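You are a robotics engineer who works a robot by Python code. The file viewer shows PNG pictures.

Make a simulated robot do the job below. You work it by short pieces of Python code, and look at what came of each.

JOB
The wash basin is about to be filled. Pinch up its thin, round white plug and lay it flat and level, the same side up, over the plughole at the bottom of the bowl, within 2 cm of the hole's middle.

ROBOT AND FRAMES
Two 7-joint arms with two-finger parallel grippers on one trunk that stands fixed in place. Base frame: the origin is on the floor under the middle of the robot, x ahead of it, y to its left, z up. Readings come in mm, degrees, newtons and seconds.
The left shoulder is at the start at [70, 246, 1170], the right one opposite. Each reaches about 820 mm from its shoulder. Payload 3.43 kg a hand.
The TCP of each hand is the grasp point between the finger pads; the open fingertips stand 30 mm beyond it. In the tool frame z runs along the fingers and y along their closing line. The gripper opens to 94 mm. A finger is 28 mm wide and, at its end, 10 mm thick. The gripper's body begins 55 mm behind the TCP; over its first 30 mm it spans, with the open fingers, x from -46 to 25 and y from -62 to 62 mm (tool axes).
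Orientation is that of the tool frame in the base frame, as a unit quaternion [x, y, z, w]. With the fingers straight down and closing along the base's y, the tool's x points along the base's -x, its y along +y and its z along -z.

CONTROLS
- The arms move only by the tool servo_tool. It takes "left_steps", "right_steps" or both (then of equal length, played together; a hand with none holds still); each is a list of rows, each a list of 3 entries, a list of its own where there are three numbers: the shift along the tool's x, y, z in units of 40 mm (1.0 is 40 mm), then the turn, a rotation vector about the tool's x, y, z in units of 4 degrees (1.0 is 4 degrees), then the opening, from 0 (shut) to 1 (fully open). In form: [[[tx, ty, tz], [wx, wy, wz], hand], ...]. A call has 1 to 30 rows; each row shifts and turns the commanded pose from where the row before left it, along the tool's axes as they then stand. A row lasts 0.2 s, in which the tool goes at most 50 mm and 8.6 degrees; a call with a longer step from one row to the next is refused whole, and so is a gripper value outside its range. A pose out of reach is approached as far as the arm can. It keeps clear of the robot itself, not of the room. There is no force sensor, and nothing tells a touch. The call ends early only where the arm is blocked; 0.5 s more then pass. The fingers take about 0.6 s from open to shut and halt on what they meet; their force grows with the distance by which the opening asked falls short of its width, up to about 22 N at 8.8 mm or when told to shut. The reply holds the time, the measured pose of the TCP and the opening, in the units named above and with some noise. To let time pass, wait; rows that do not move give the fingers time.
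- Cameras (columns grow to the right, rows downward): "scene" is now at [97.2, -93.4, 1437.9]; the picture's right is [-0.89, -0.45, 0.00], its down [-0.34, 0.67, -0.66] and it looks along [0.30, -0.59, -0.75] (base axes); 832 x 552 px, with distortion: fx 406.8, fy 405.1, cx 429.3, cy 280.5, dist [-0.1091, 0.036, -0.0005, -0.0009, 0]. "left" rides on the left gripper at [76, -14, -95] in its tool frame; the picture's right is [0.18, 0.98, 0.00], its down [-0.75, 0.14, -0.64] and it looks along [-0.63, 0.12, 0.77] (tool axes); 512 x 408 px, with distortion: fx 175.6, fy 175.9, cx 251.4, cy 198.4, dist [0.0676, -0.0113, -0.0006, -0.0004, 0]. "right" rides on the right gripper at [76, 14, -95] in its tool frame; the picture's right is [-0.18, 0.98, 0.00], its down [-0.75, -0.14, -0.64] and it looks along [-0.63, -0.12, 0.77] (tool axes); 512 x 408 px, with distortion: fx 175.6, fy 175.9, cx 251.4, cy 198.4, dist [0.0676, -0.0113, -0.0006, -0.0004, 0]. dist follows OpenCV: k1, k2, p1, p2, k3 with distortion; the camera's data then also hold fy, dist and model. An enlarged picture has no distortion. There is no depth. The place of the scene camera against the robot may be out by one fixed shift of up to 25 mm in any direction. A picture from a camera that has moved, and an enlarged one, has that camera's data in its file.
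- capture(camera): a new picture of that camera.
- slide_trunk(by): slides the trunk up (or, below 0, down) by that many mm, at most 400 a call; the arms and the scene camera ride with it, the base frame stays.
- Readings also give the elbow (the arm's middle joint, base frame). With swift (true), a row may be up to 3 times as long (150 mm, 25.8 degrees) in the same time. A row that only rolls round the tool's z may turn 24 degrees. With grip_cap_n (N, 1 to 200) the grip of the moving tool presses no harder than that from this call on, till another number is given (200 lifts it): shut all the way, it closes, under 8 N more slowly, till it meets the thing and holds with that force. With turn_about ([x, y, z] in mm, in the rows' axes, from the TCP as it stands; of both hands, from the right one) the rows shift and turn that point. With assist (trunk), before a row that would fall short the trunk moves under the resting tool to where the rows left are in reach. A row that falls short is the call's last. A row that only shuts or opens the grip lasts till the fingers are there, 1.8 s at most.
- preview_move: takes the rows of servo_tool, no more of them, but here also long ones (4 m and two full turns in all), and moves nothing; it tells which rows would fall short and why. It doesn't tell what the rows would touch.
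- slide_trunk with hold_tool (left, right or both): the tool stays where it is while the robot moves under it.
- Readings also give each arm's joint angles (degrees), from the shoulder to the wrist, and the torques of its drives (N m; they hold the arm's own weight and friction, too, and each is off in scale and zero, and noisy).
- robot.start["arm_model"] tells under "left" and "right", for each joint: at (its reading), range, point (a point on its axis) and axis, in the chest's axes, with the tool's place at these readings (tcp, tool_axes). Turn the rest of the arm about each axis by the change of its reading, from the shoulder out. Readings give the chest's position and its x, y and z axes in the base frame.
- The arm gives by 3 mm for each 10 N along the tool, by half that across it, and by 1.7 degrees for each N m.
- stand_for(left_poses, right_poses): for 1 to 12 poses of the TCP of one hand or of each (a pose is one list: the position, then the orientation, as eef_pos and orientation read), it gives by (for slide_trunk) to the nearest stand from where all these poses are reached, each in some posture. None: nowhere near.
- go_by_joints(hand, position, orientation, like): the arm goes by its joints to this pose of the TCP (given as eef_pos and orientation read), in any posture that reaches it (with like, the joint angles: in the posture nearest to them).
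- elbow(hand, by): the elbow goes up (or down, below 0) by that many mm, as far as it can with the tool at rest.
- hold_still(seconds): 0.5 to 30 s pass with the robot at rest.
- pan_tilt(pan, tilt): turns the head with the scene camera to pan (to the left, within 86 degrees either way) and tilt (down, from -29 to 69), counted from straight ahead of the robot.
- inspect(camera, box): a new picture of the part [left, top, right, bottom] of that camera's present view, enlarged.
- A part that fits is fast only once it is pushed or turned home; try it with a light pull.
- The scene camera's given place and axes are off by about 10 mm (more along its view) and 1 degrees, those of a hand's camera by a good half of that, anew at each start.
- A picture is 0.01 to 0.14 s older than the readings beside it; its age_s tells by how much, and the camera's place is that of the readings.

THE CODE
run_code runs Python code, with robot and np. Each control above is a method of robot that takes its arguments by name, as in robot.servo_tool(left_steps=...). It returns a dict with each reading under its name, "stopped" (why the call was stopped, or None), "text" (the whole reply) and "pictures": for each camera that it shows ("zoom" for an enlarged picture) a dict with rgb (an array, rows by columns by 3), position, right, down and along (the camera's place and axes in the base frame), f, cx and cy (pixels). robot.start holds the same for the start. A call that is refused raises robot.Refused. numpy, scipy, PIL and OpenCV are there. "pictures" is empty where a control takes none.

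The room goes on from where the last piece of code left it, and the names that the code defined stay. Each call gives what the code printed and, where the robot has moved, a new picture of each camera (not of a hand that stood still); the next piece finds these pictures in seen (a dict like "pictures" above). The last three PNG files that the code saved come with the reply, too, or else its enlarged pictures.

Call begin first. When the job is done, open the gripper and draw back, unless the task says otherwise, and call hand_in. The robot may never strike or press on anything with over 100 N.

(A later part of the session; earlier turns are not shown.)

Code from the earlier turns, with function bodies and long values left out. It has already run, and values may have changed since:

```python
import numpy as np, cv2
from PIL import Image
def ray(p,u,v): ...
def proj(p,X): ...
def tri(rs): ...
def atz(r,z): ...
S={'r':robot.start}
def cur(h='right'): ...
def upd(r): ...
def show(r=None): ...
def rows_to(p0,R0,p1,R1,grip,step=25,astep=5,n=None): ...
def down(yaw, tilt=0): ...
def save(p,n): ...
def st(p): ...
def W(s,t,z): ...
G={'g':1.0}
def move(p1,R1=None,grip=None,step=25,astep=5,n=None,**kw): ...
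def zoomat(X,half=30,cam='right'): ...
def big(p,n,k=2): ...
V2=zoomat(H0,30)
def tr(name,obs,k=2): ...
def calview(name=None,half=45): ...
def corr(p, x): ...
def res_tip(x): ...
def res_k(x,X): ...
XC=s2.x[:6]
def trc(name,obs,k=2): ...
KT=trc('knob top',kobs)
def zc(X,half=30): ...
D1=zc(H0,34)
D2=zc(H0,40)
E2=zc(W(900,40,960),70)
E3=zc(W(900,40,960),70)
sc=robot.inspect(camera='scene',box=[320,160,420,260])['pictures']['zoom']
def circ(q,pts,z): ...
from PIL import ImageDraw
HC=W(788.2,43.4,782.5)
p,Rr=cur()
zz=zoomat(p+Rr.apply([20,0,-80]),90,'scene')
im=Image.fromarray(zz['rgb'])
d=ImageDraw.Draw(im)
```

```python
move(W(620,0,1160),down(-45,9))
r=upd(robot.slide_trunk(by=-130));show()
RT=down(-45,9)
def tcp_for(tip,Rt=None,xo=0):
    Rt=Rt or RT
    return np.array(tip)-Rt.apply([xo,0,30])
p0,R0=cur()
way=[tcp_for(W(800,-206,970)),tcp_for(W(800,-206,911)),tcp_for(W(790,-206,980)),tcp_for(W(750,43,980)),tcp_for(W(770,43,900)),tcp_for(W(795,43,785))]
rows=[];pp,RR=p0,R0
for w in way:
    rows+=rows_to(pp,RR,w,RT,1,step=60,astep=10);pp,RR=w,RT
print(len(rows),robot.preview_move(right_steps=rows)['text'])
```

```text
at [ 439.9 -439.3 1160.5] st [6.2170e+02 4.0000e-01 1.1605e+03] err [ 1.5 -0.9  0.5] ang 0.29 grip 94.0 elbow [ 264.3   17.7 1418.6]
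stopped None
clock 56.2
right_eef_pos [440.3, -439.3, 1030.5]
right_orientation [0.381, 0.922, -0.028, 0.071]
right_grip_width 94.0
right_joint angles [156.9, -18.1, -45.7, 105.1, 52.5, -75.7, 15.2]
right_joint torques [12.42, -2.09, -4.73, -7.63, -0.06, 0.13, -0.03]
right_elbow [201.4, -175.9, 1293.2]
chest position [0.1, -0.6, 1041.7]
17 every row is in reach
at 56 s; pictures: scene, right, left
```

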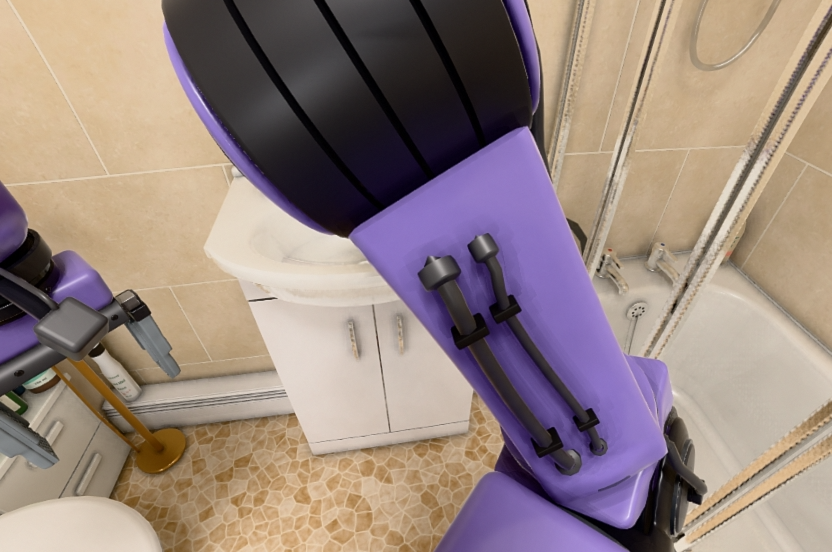

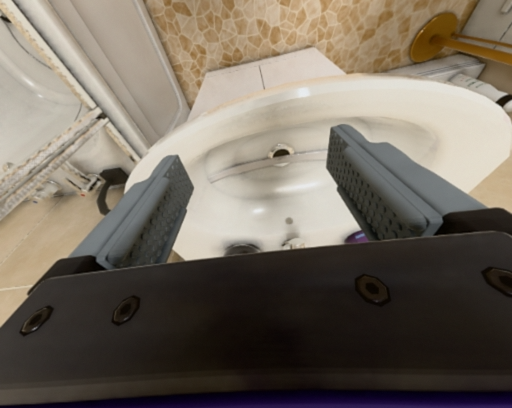

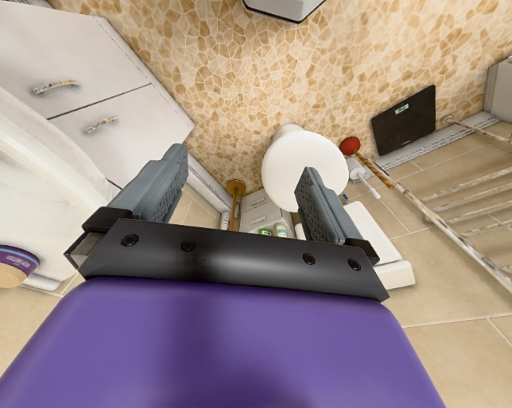

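```python
move(tcp_for(W(790,-206,985)),RT,grip=30/94)
move(tcp_for(W(800,-206,945),xo=3),RT,step=12);upd(robot.hold_still(seconds=0.7))
def overlay(q,pts,name,k=2,c=True):
    qq=corr(q,XC) if c else q
    im=Image.fromarray(q['rgb']);im=im.resize((im.width*k,im.height*k),Image.LANCZOS);d=ImageDraw.Draw(im)
    for X,col in pts:
        u,v=(proj(qq,X)+.5)*k-.5;d.ellipse([u-3,v-3,u+3,v+3],fill=col)
    im.save(name)
def tips():
    p,Rr=cur();w=S['r']['right_grip_width']/2
    return [(p+Rr.apply([sx,sy*w,30]),'lime') for sx in(-14,14) for sy in(-1,1)]
G1=zc(KT+[0,0,8],50);overlay(G1,tips()+[(KT,'red')],'a.png')
Sx=zoomat(KT+[0,0,15],28,'scene');save(Sx,'b.png');show()
```

```text
at [ 407.8 -700.3 1014.6] st [ 783.5 -206.8 1014.6] err [-1.8  0.7 -0. ] ang 0.21 grip 29.5 elbow [ 433.9 -114.4 1239.9]
at [ 419.1 -710.1  974.1] st [ 798.5 -205.8  974.1] err [ 0.3  0.  -1. ] ang 0.27 grip 29.5 elbow [ 453.5 -109.1 1220.5]
stopped None
clock 61.2
right_eef_pos [419.1, -710.1, 974.2]
right_orientation [0.383, 0.92, -0.03, 0.074]
right_grip_width 29.5
right_joint angles [140.1, 26.5, -56.6, 62.7, 46.7, -79.0, 2.7]
right_joint torques [13.16, -11.51, -3.11, -8.13, 0.02, 0.04, 0.0]
right_elbow [243.5, -397.8, 1220.5]
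chest position [-0.3, -0.4, 1039.7]
at 61 s; pictures: scene, right, a.png, b.png
```

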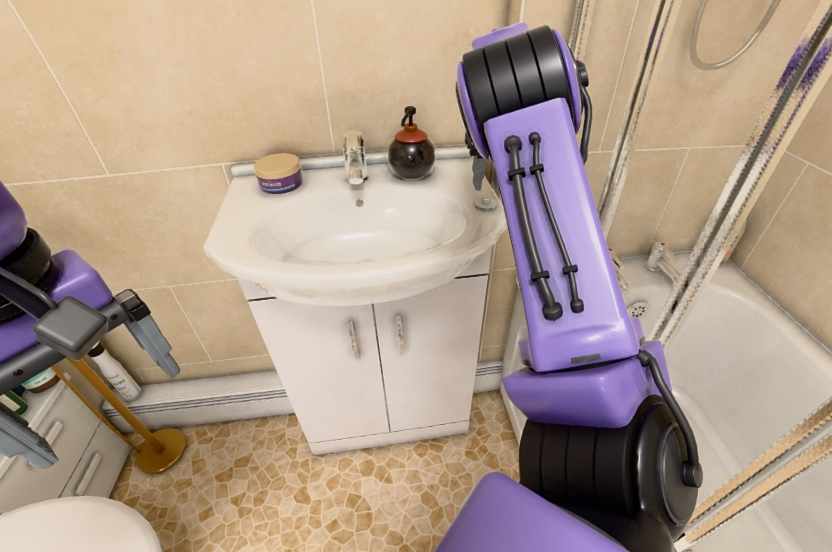

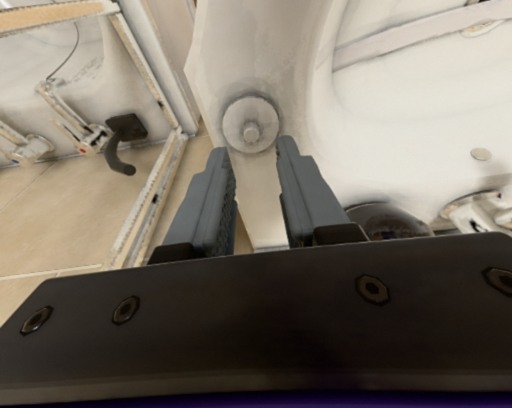

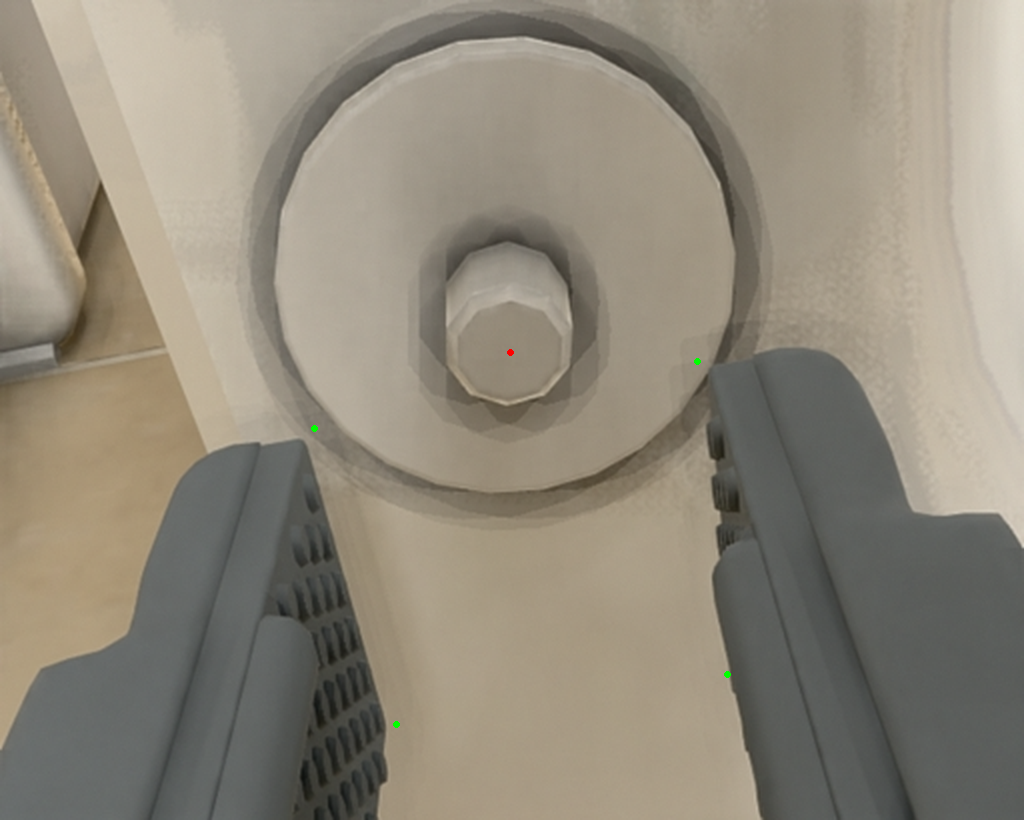

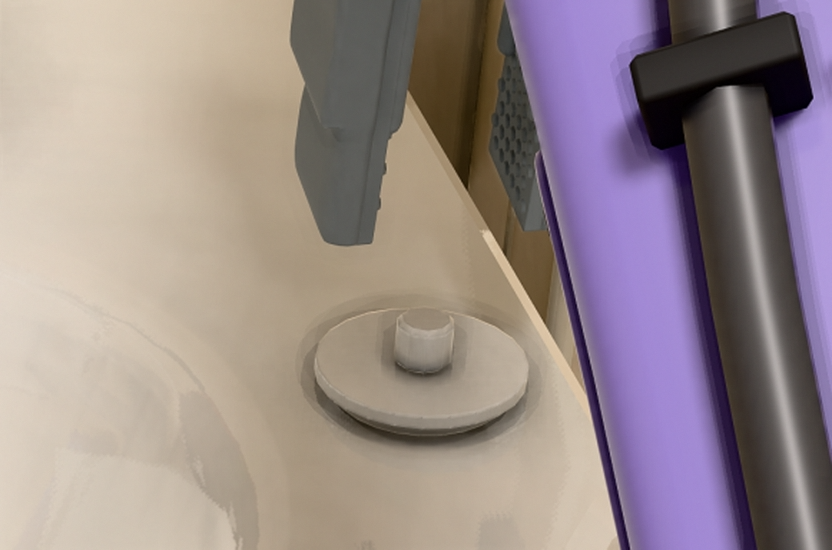

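```python
move(tcp_for(W(799.8,-206.2,920),xo=3),RT,step=6);upd(robot.hold_still(seconds=0.7))
G2=zc(KT,50);overlay(G2,tips()+[(KT,'red')],'a.png')
Sx=zoomat(KT+[0,0,5],24,'scene');save(Sx,'b.png')
print([st(t[0]) for t in tips()])
```

```text
at [ 419.  -711.3  950.8] st [ 799.2 -206.7  950.8] err [ 0.5 -1.2  0.7] ang 0.39 grip 29.5 elbow [ 455.9 -111.  1214.4]
[array([ 817.2, -221.2,  923.4]), array([ 817.1, -191.7,  923.4]), array([ 789.6, -221.3,  919.1]), array([ 789.4, -191.8,  919.1])]
at 64 s; pictures: scene, right, a.png, b.png
```

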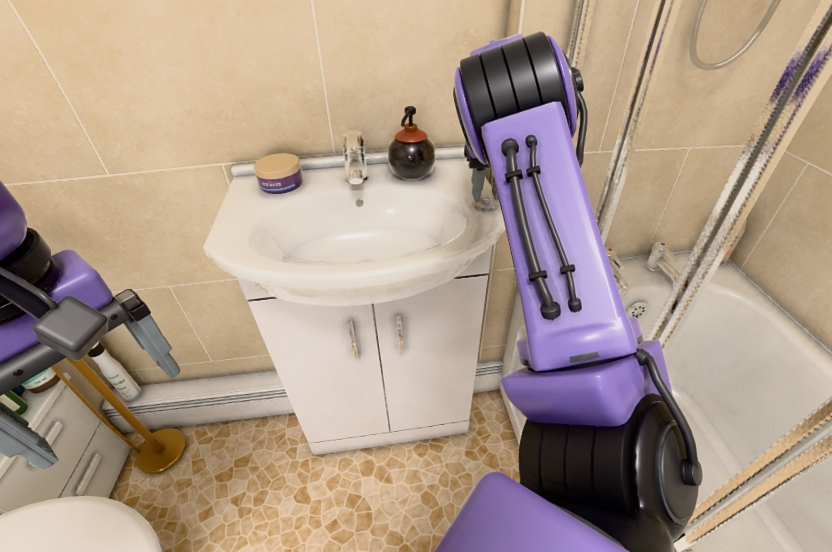

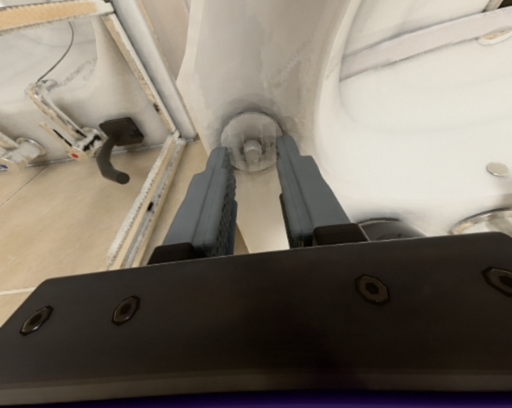

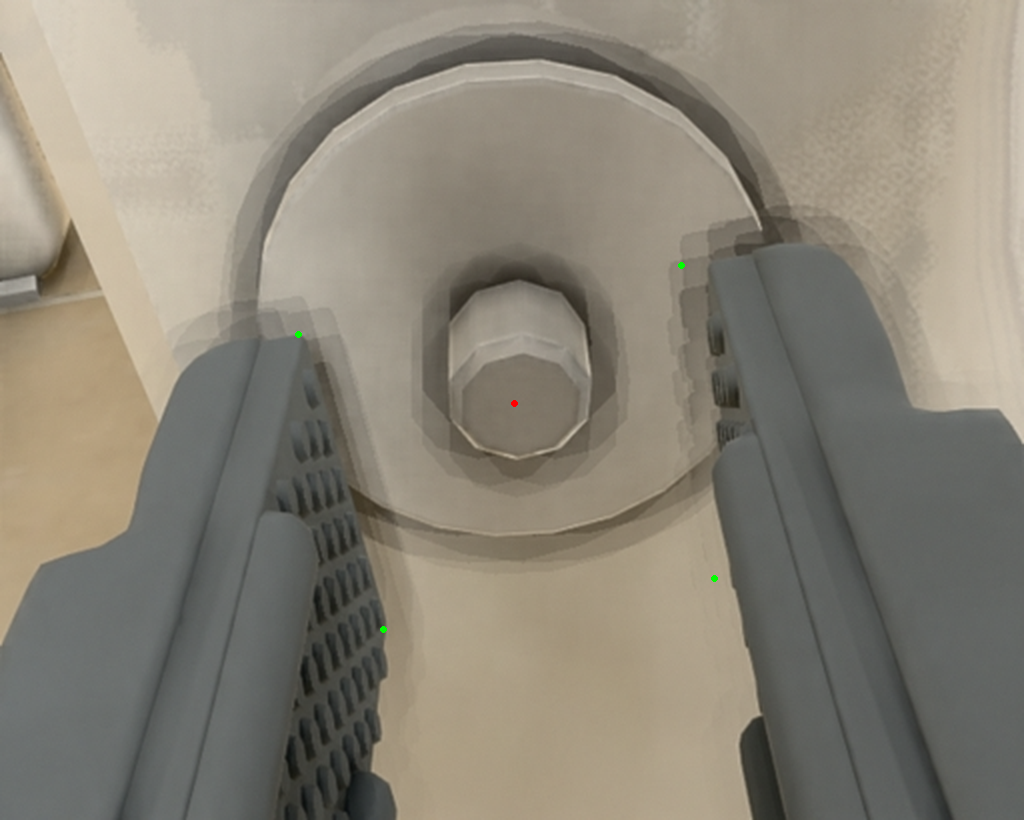

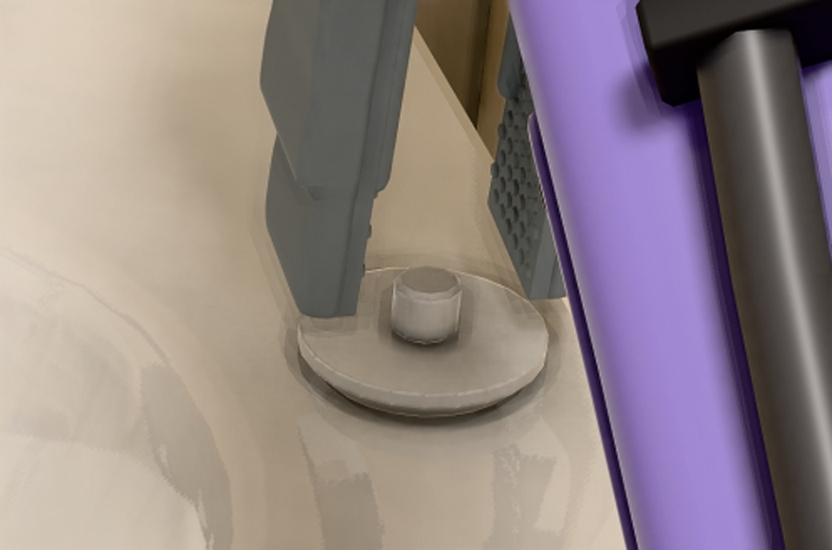

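```python
move(tcp_for(W(799.8,-206.4,911.5),xo=3),RT,step=3);upd(robot.hold_still(seconds=0.5))
print([st(t[0]) for t in tips()])
Sx=zoomat(KT+[0,0,5],24,'scene');save(Sx,'a.png')
def grip(g,n=3,**kw):
    G['g']=g
    r=upd(robot.servo_tool(right_steps=[[[0,0,0],[0,0,0],float(g)]]*n,**kw));print('grip',r['right_grip_width'],r['stopped']);return r
for g in (24,18,14): grip(g/94,1,grip_cap_n=14)
grip(0,5,grip_cap_n=14)
G3=zc(KT,50);overlay(G3,tips()+[(KT,'red')],'b.png')
Sx=zoomat(KT+[0,0,5],24,'scene');save(Sx,'c.png')
print([st(t[0]) for t in tips()]);show()
```

```text
at [ 417.7 -711.2  942.3] st [ 798.2 -207.5  942.3] err [-0.7 -0.9  0.7] ang 0.21 grip 29.5 elbow [ 457.4 -107.7 1212.8]
[array([ 816.8, -222.3,  914.8]), array([ 816.9, -192.8,  914.9]), array([ 789.1, -222.3,  910.4]), array([ 789.2, -192.8,  910.5])]
grip 23.5 None
grip 17.5 None
grip 13.5 None
grip 10.9 None
[array([ 817. , -213. ,  915.1]), array([ 817. , -202.1,  915.1]), array([ 789.3, -213. ,  910.8]), array([ 789.4, -202.1,  910.8])]
stopped None
clock 68.3
right_eef_pos [417.9, -711.4, 942.6]
right_orientation [0.383, 0.921, -0.03, 0.072]
right_grip_width 10.9
right_joint angles [137.9, 27.4, -55.1, 64.9, 46.0, -74.1, 0.1]
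right_joint torques [12.27, -10.01, -2.9, -7.02, 0.0, -0.08, 0.02]
right_elbow [248.9, -400.6, 1210.9]
chest position [-0.4, -0.1, 1039.7]
at 68 s; pictures: scene, right, a.png, b.png, c.png
```

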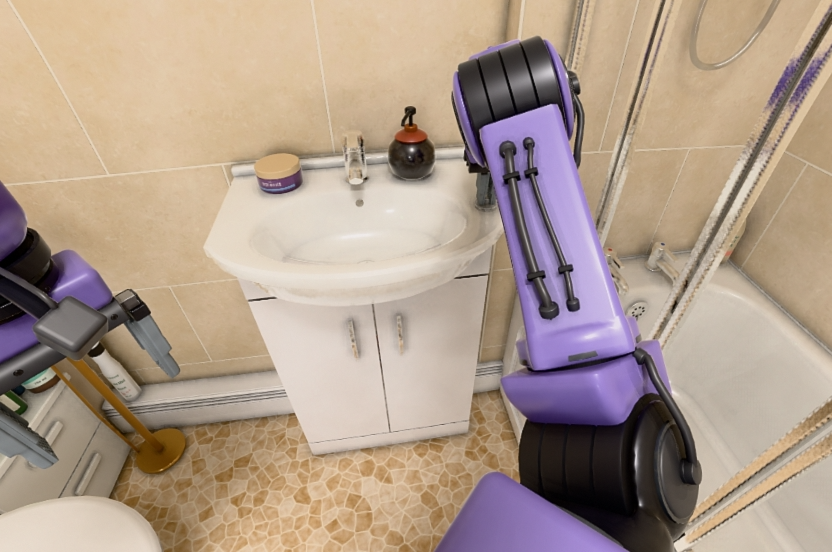

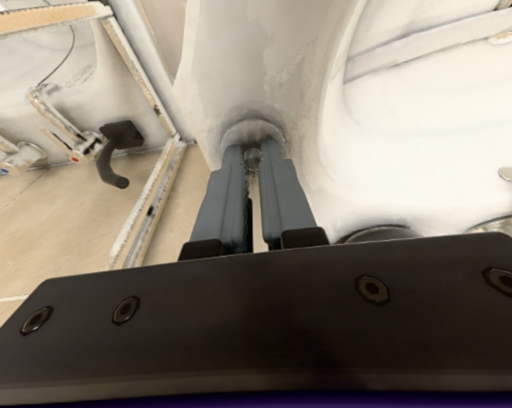

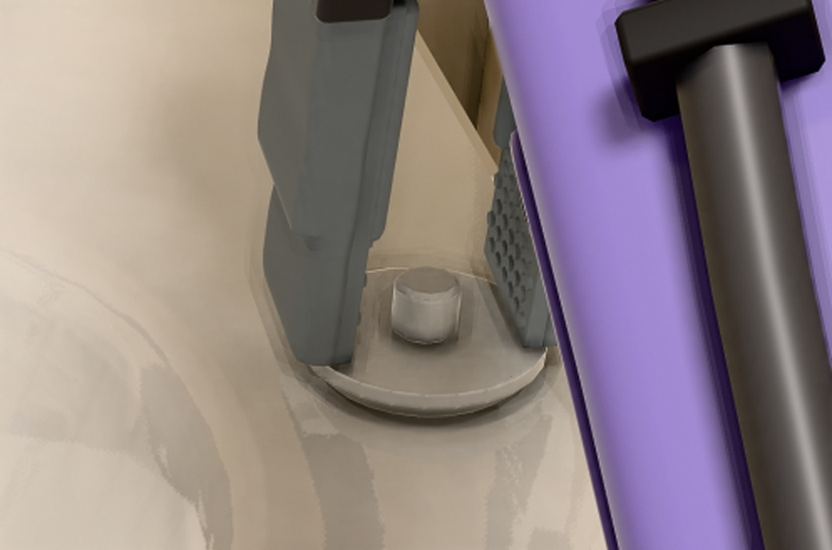

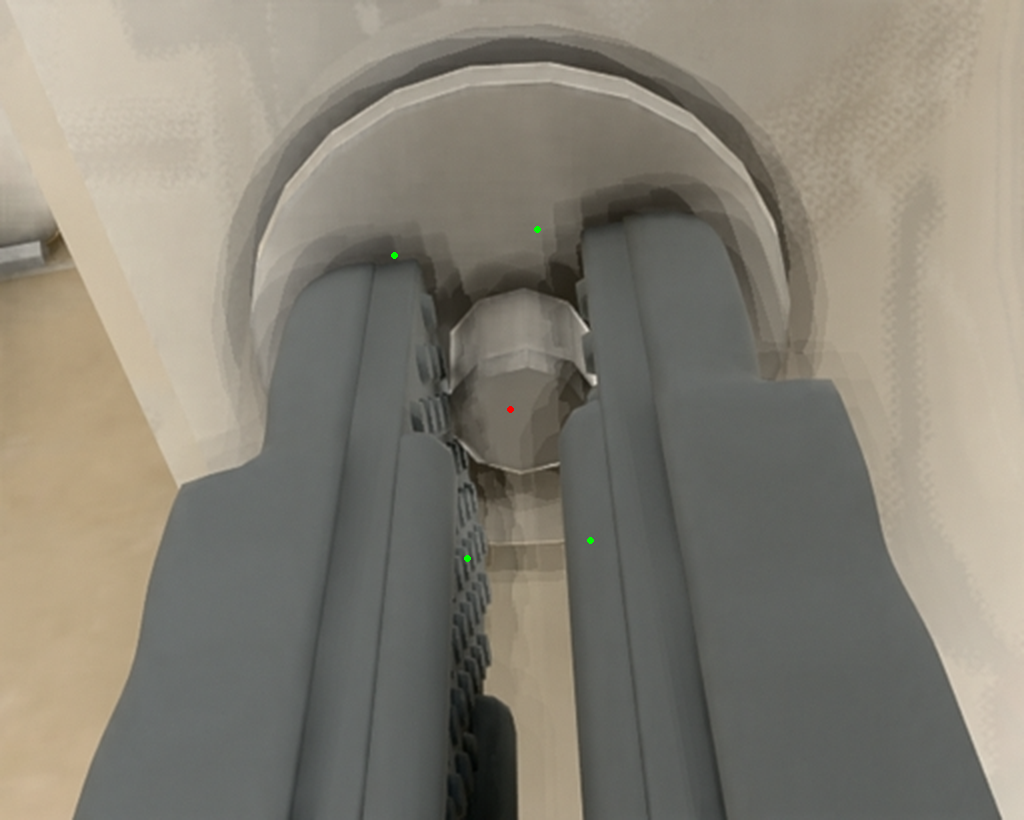

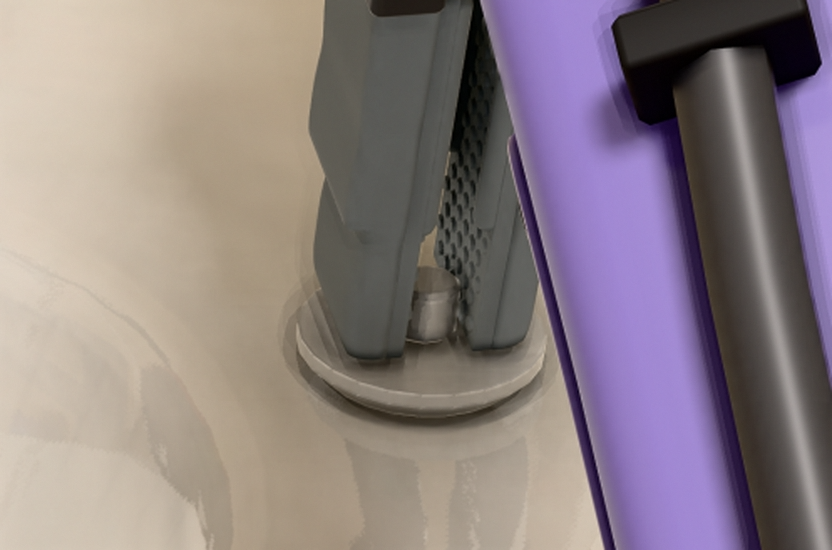

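```python
pG,RG=cur()
KT_tool=RG.inv().apply(KT-pG);print('knob top in tool',KT_tool)
move(pG+[0,0,12],RT,step=3)
move(pG+[0,0,45],RT,step=8);upd(robot.hold_still(seconds=0.6))
p,Rr=cur();K=p+Rr.apply(KT_tool)
G4=zc(K,50);overlay(G4,[(K,'red')],'a.png')
Sx=zoomat(K+[0,0,-5],24,'scene');save(Sx,'b.png');show()
```

```text
knob top in tool [ 2.5994626   1.34990736 24.54978609]
at [ 419.1 -710.2  953.6] st [ 798.5 -205.8  953.6] err [ 1.2  1.2 -1. ] ang 0.33 grip 10.9 elbow [ 455.7 -108.7 1214.1]
at [ 416.4 -711.5  988.6] st [ 797.5 -208.7  988.6] err [-1.5 -0.1  1. ] ang 0.35 grip 10.9 elbow [ 449.1 -115.5 1221.6]
stopped None
clock 71.8
right_eef_pos [416.4, -711.4, 988.5]
right_orientation [0.38, 0.921, -0.031, 0.075]
right_grip_width 10.9
right_joint angles [141.7, 26.7, -56.5, 61.7, 45.5, -80.5, 3.5]
right_joint torques [12.87, -11.52, -2.88, -8.13, 0.03, 0.05, 0.01]
right_elbow [235.9, -399.3, 1221.6]
chest position [-0.2, -0.5, 1039.7]
at 72 s; pictures: scene, right, a.png, b.png
```

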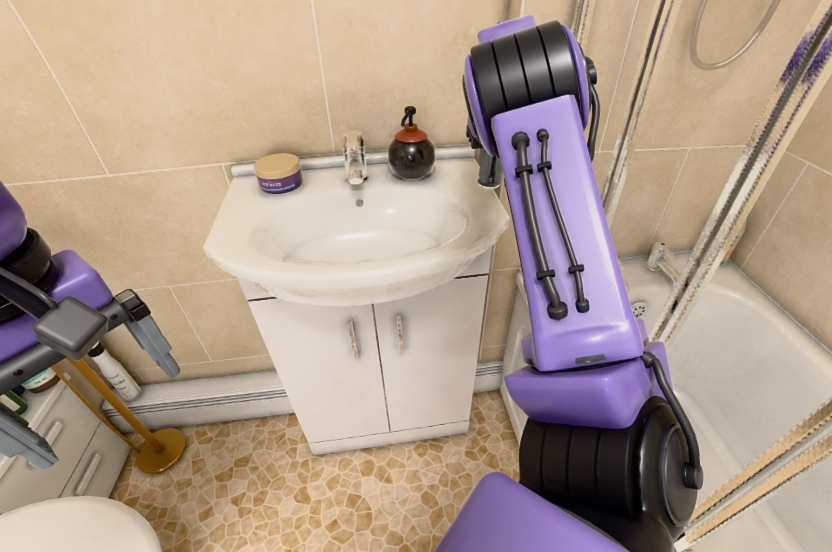

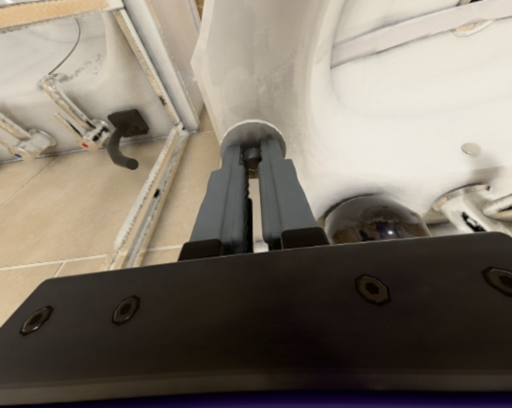

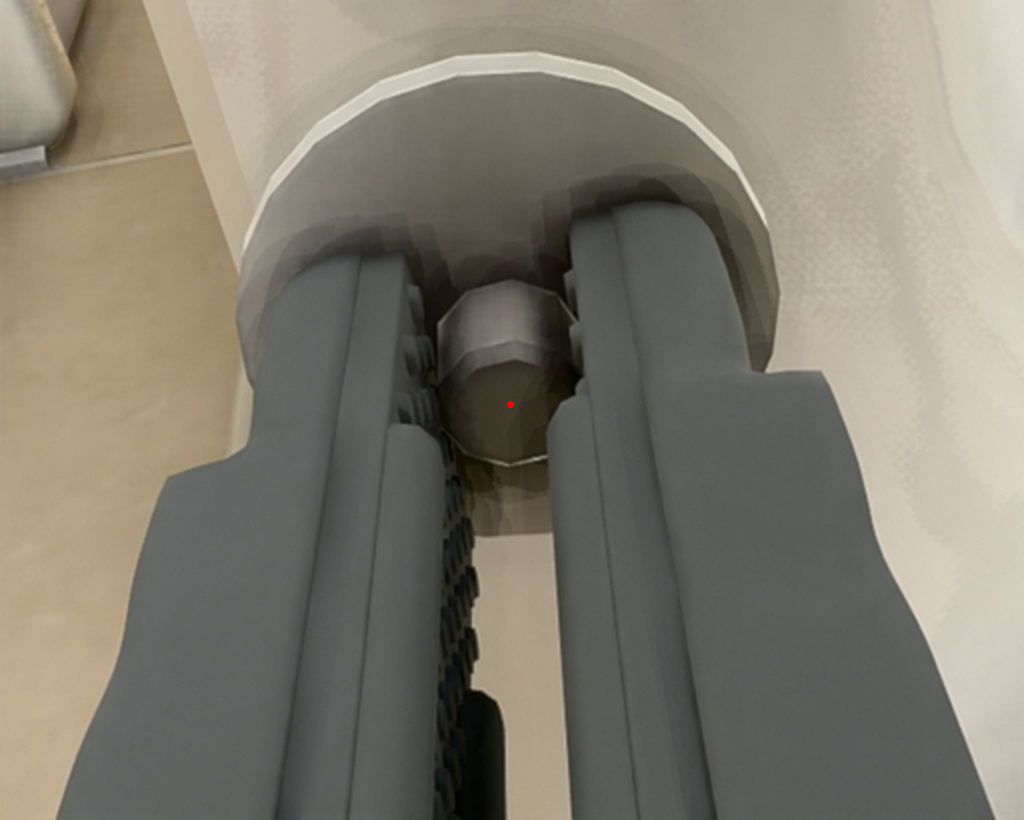

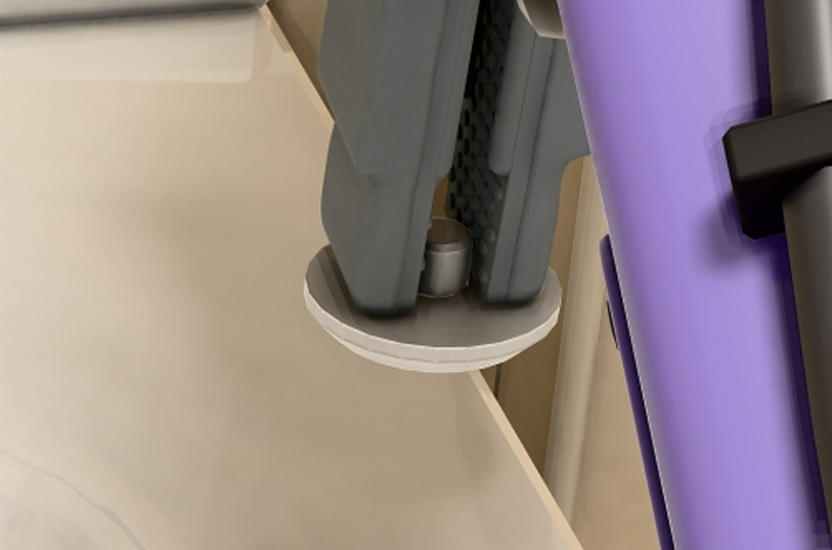

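```python
def tcp_k(K,Rt=None):
    Rt=Rt or RT
    return np.array(K)-Rt.apply(KT_tool)
move(tcp_k(W(760,-130,975)),RT,step=15)
move(tcp_k(W(755,43,970)),RT,step=18)
move(tcp_k(W(770,43,900)),RT,step=12)
move(tcp_k(W(788,43,850)),RT,step=8);upd(robot.hold_still(seconds=0.6))
p,Rr=cur();K=p+Rr.apply(KT_tool);print(st(K))
G5=zc(W(790,43,815),55)
ringpts=[(HC+28.5*np.array([np.cos(a),np.sin(a),0]),'cyan') for a in np.linspace(0,2*np.pi,12,endpoint=False)]
overlay(G5,[(K,'red'),(HC,'blue')]+ringpts,'a.png')
Sx=zoomat(W(760,43,900),70,'scene');save(Sx,'b.png');show()
```

```text
at [ 443.2 -629.3  999.3] st [ 758.4 -131.6  999.3] err [-0.4  0.1 -0.4] ang 0.31 grip 10.9 elbow [ 406.9  -60.7 1257.5]
at [ 563.1 -503.8  992.3] st [754.4  41.9 992.3] err [ 0.7 -0.3 -2.4] ang 0.21 grip 10.9 elbow [ 395.2   15.2 1232.6]
at [ 572.6 -515.2  924.9] st [769.2  40.6 924.9] err [-0.4 -1.1  0.2] ang 0.14 grip 10.9 elbow [ 417.5   18.5 1206.1]
at [ 586.  -527.7  876.8] st [787.5  41.2 876.8] err [ 0.3 -0.9  2.1] ang 0.08 grip 10.9 elbow [ 438.9   22.4 1170.3]
[788.6  42.4 852.3]
stopped None
clock 80.3
right_eef_pos [585.7, -527.7, 877.0]
right_orientation [0.382, 0.921, -0.03, 0.073]
right_grip_width 10.9
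right_joint angles [121.6, 6.1, -41.5, 64.9, 53.2, -68.2, 19.7]
right_joint torques [19.2, -4.22, -4.57, -7.19, -0.05, 0.04, 0.0]
right_elbow [326.2, -294.5, 1170.3]
chest position [-0.2, -0.4, 1039.8]
at 80 s; pictures: scene, right, a.png, b.png
```

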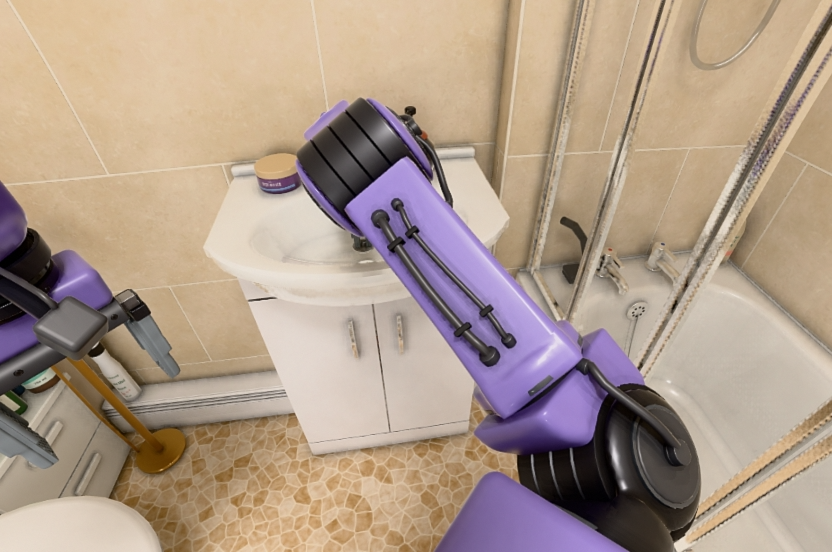

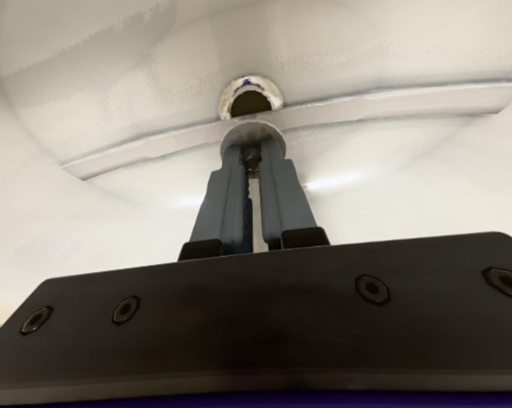

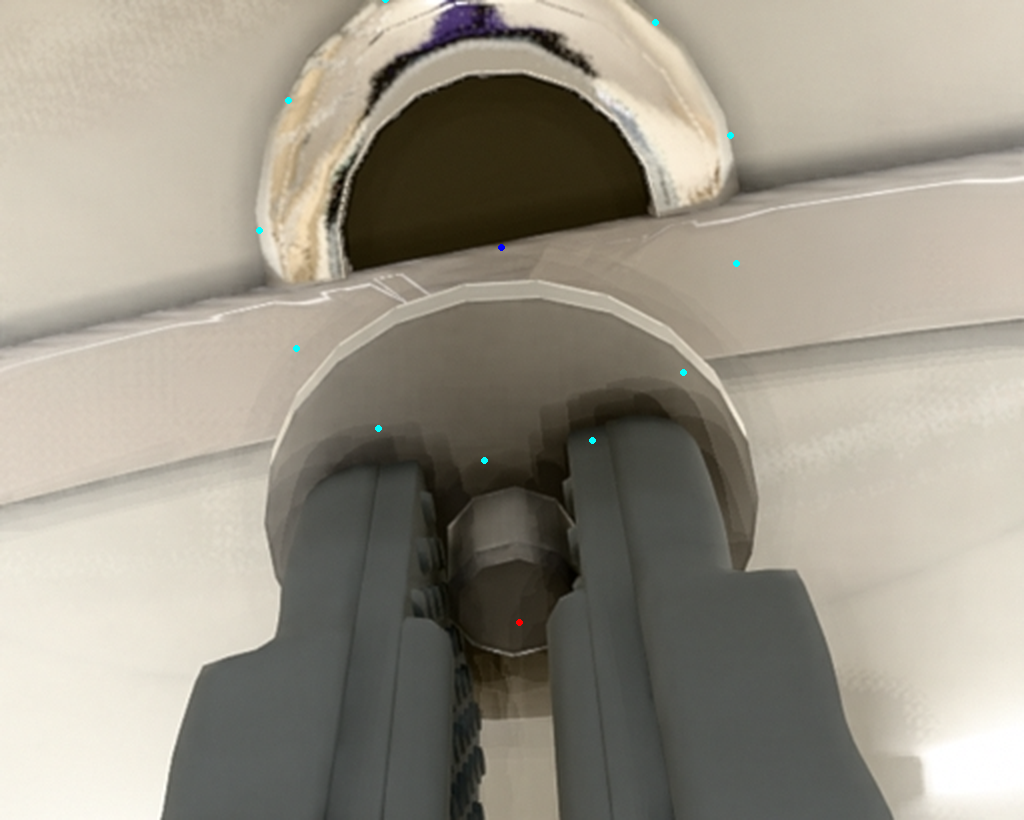

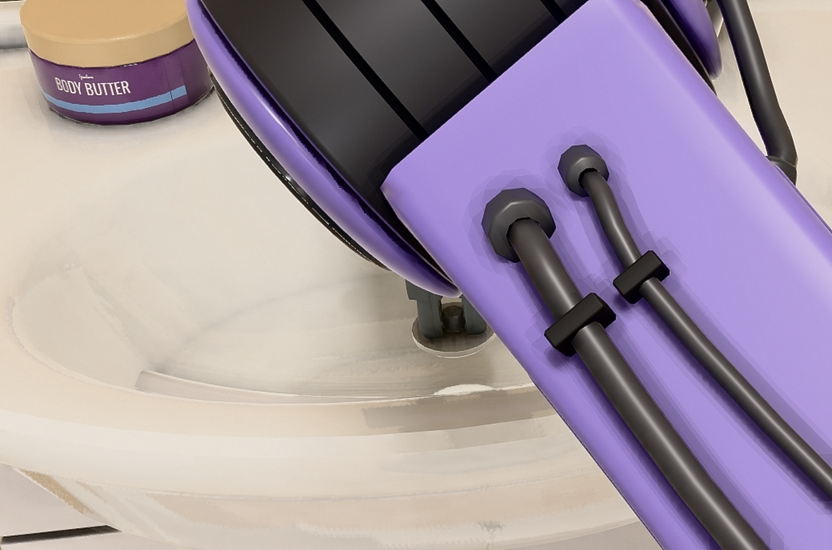

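```python
move(tcp_k(W(793,43.4,822)),RT,step=6);upd(robot.hold_still(seconds=0.5))
move(tcp_k(W(794,43.4,809)),RT,step=3);upd(robot.hold_still(seconds=0.6))
p,Rr=cur();K=p+Rr.apply(KT_tool);print(st(K))
G6=zc(W(785,43,795),55)
overlay(G6,[(K,'red'),(HC,'blue')]+ringpts,'a.png')
BOX=[200,105,305,189]
ref=robot.inspect(camera='right',box=BOX)['pictures']['zoom'];big(ref,'b.png');show()
```

```text
at [ 590.9 -527.9  845.4] st [791.1  44.5 845.4] err [ 1.3  2.2 -1.3] ang 0.56 grip 10.9 elbow [ 446.2   20.6 1154.9]
at [ 588.5 -531.   834.5] st [791.6  40.7 834.5] err [-1.8 -0.2  0.8] ang 0.33 grip 10.9 elbow [ 453.3   20.  1146.3]
[793.1  41.9 809.4]
stopped None
clock 84.5
right_eef_pos [588.6, -531.3, 834.1]
right_orientation [0.379, 0.922, -0.029, 0.072]
right_grip_width 10.9
right_joint angles [116.7, 8.2, -39.6, 62.6, 52.8, -64.2, 17.8]
right_joint torques [19.39, -3.83, -4.39, -7.01, -0.04, 0.04, 0.0]
right_elbow [334.7, -306.4, 1146.3]
chest position [-0.2, -0.4, 1039.8]
at 85 s; pictures: scene, right, a.png, b.png
```

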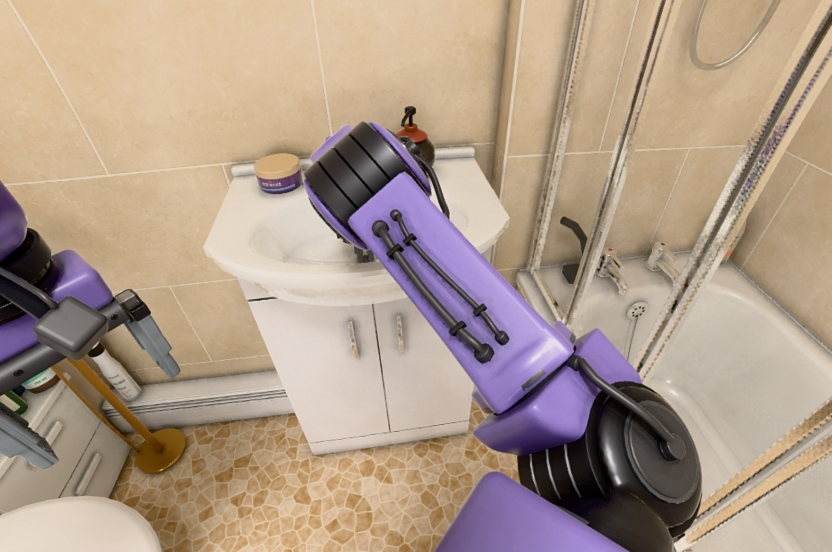

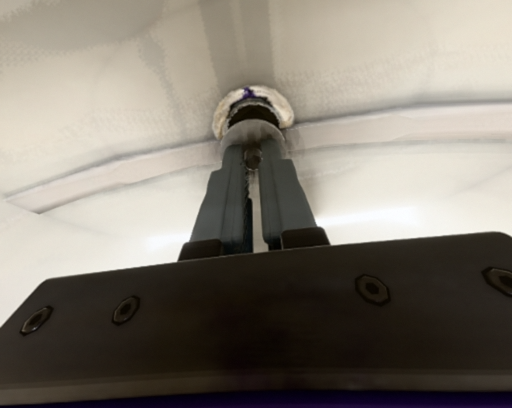

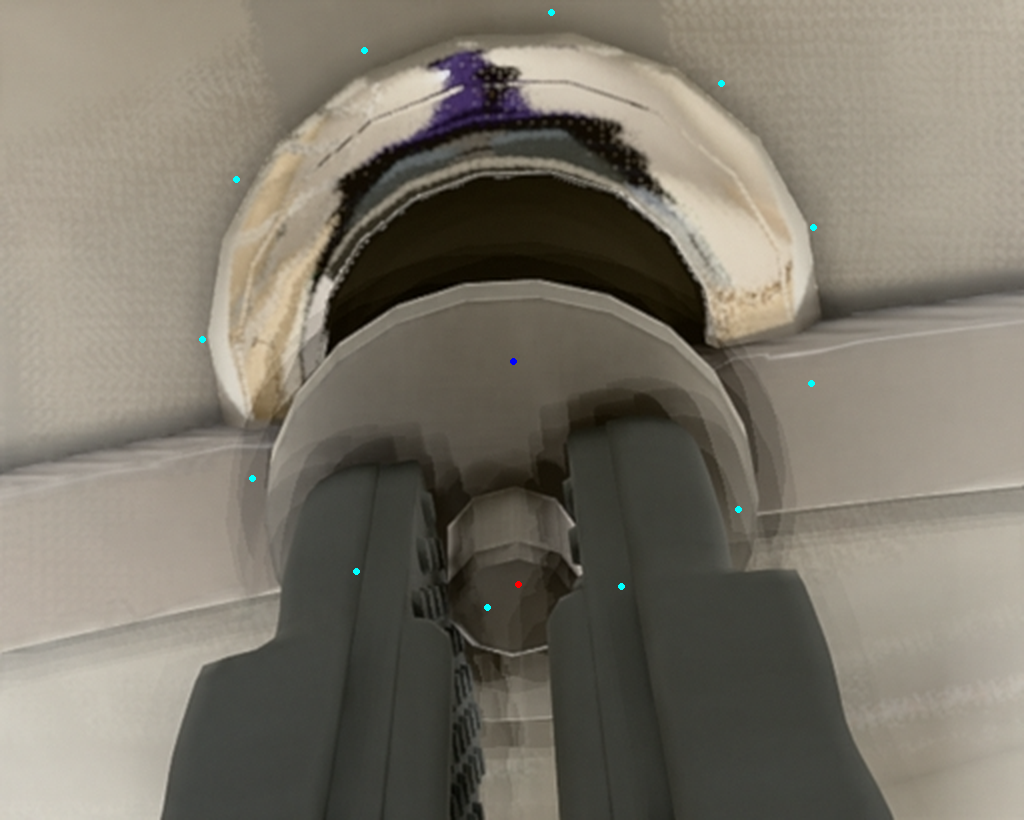

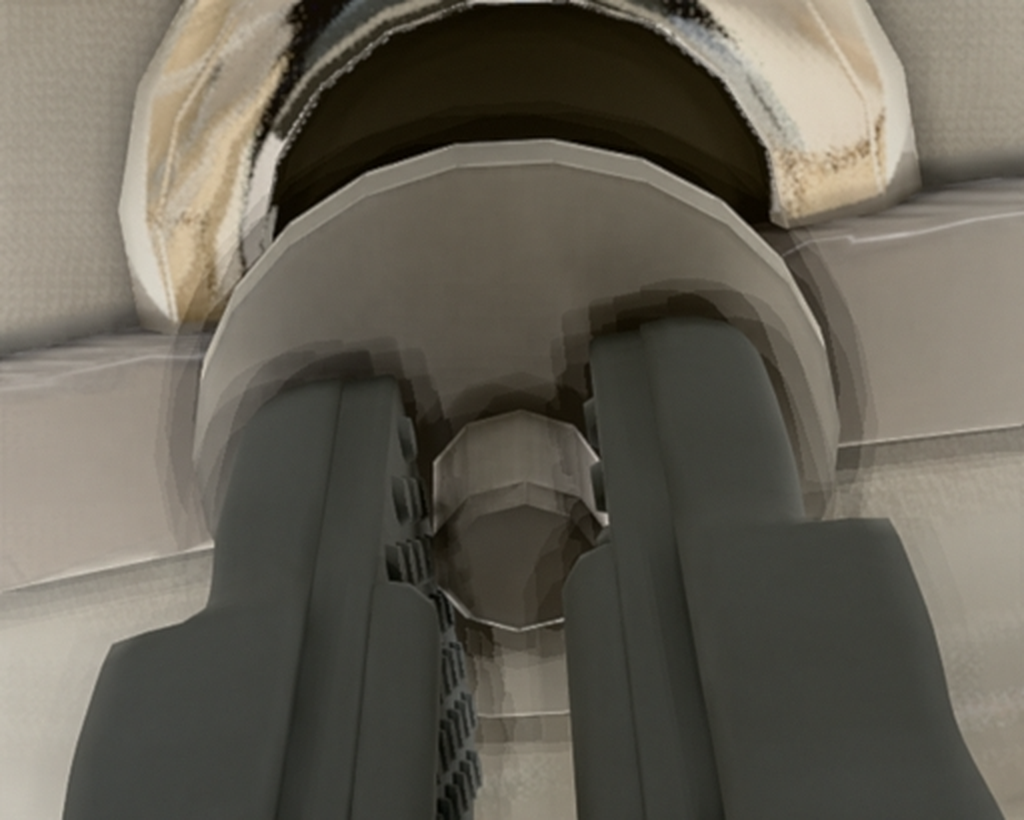

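```python
def rel(dw,n=1,wait=0.5):
    p,Rr=cur();d=Rr.inv().apply(np.array(dw,float))/n
    r=upd(robot.servo_tool(right_steps=[[list(map(float,d/40)),[0,0,0],float(G['g'])]]*n))
    if r['stopped']:print('STOPPED',r['stopped'])
    return upd(robot.hold_still(seconds=wait))
def gray(q): return cv2.cvtColor(q['rgb'],cv2.COLOR_RGB2GRAY).astype(np.float32)
def shift(q,box):
    x0,y0,x1,y1=box;t=gray(ref)[y0:y1,x0:x1];g=gray(q)
    m=cv2.matchTemplate(g[max(0,y0-25):y1+25,max(0,x0-25):x1+25],t,cv2.TM_CCOEFF_NORMED)
    _,mx,_,loc=cv2.minMaxLoc(m);return (loc[0]+max(0,x0-25)-x0,loc[1]+max(0,y0-25)-y0,round(mx,2))
def probe():
    q=robot.inspect(camera='right',box=BOX)['pictures']['zoom']
    p,Rr=cur();K=p+Rr.apply(KT_tool)
    print(st(K),S['r']['right_joint torques'],S['r']['right_grip_width'],'edge',shift(q,(200,66,320,100)),'knob',shift(q,(225,200,295,270)),'finger',shift(q,(380,240,460,290)))
    return q
probe()
rel(W(1,1,-1.5));probe()
for i in range(4):
    rel([0,0,-1.5]);q=probe()
big(q,'a.png')
```

```text
[793.1  41.9 809.4] [19.39, -3.83, -4.39, -7.01, -0.04, 0.04, 0.0] 10.9 edge (0, 0, 1.0) knob (0, 0, 1.0) finger (0, 0, 1.0)
[795.1  43.2 807.2] [19.53, -4.17, -4.44, -6.95, -0.04, 0.02, 0.02] 10.9 edge (0, 0, 1.0) knob (0, 0, 1.0) finger (0, 0, 1.0)
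[794.9  42.8 805.7] [19.3, -3.52, -4.4, -7.01, -0.05, 0.06, 0.0] 10.9 edge (0, 0, 1.0) knob (0, 0, 0.99) finger (0, 0, 0.98)
[794.7  43.  804.6] [19.37, -3.86, -4.45, -7.0, -0.04, 0.03, 0.01] 10.9 edge (0, 0, 0.99) knob (0, 0, 0.99) finger (0, 1, 0.96)
[795.4  43.9 802. ] [19.36, -3.88, -4.44, -7.0, -0.04, 0.02, 0.01] 10.9 edge (0, 0, 0.99) knob (0, 0, 0.98) finger (0, 1, 0.93)
[795.7  43.  800.6] [19.48, -3.78, -4.41, -6.99, -0.05, 0.01, 0.01] 10.9 edge (0, 0, 0.98) knob (0, 0, 0.98) finger (1, 3, 0.89)
at 90 s; pictures: scene, right, a.png
```

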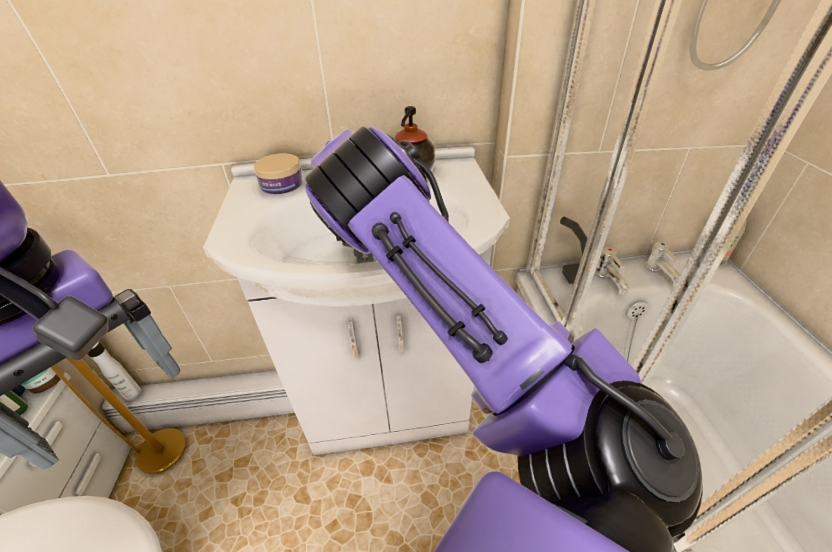

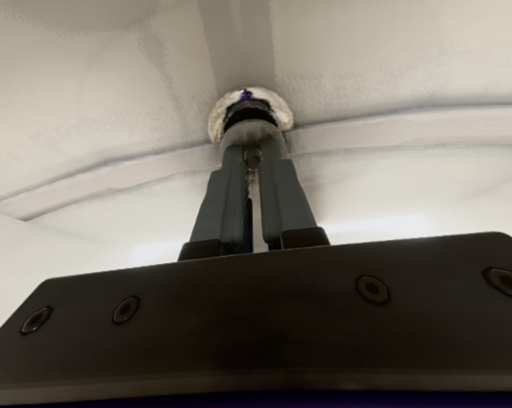

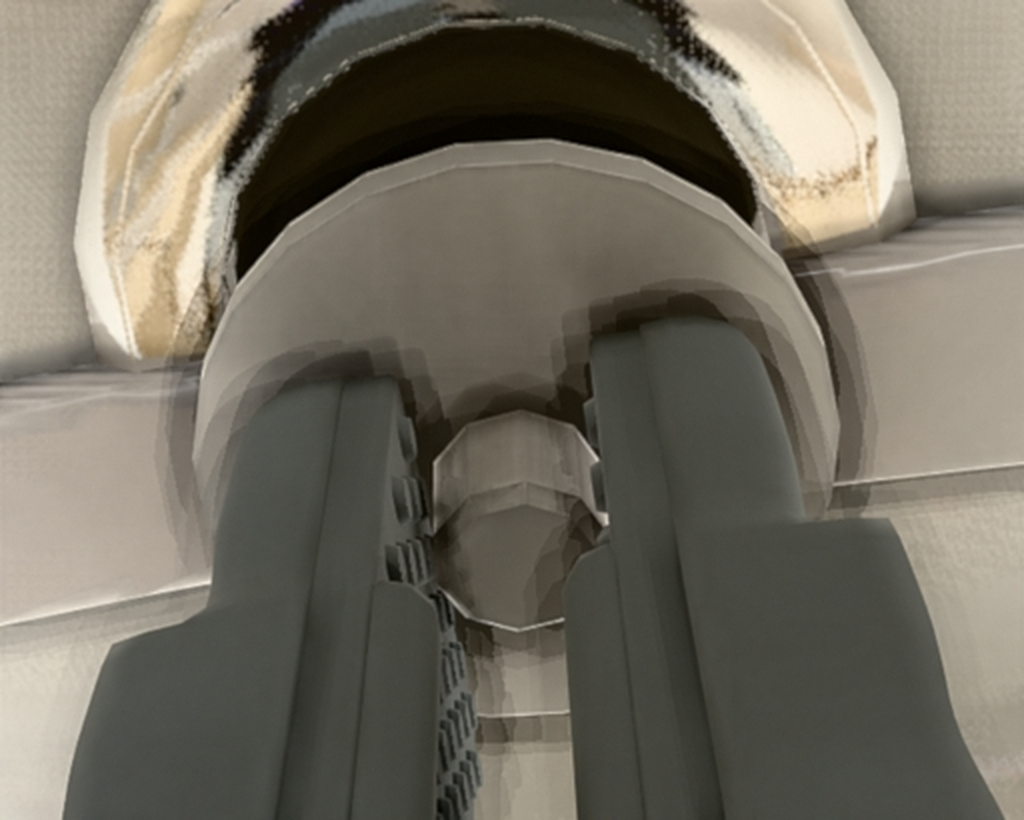

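```python
for i in range(7):
    rel([0,0,-1.0]);q=probe()
    tq=S['r']['right_joint torques'];e=shift(q,(200,66,320,100))
    if abs(tq[0]-19.4)>0.9 or abs(tq[3]+7.0)>0.6 or abs(e[1])>=2 or abs(e[0])>=2: print('touch');break
big(q,'a.png')
```

```text
[796.7  42.5 799.7] [19.33, -3.86, -4.44, -7.02, -0.05, 0.03, 0.0] 10.9 edge (0, 0, 0.96) knob (0, 0, 0.97) finger (0, 0, 0.84)
[794.8  43.2 800.3] [19.17, -3.19, -4.38, -7.12, -0.03, 0.06, -0.01] 10.9 edge (0, 0, 0.96) knob (0, 0, 0.97) finger (0, 0, 0.87)
[795.2  43.2 798.2] [19.57, -3.86, -4.46, -7.01, -0.04, 0.03, 0.0] 10.9 edge (0, 0, 0.93) knob (0, 0, 0.96) finger (0, -1, 0.88)
[796.   44.4 797.7] [18.73, -3.42, -4.12, -6.44, -0.04, 0.02, 0.01] 10.9 edge (0, 0, 0.89) knob (0, 0, 0.96) finger (0, 1, 0.89)
[795.6  44.4 797.7] [17.85, -3.89, -3.55, -5.76, 0.03, -0.32, 0.02] 10.9 edge (0, 0, 0.9) knob (0, 0, 0.96) finger (0, 1, 0.91)
touch
at 95 s; pictures: scene, right, a.png
```

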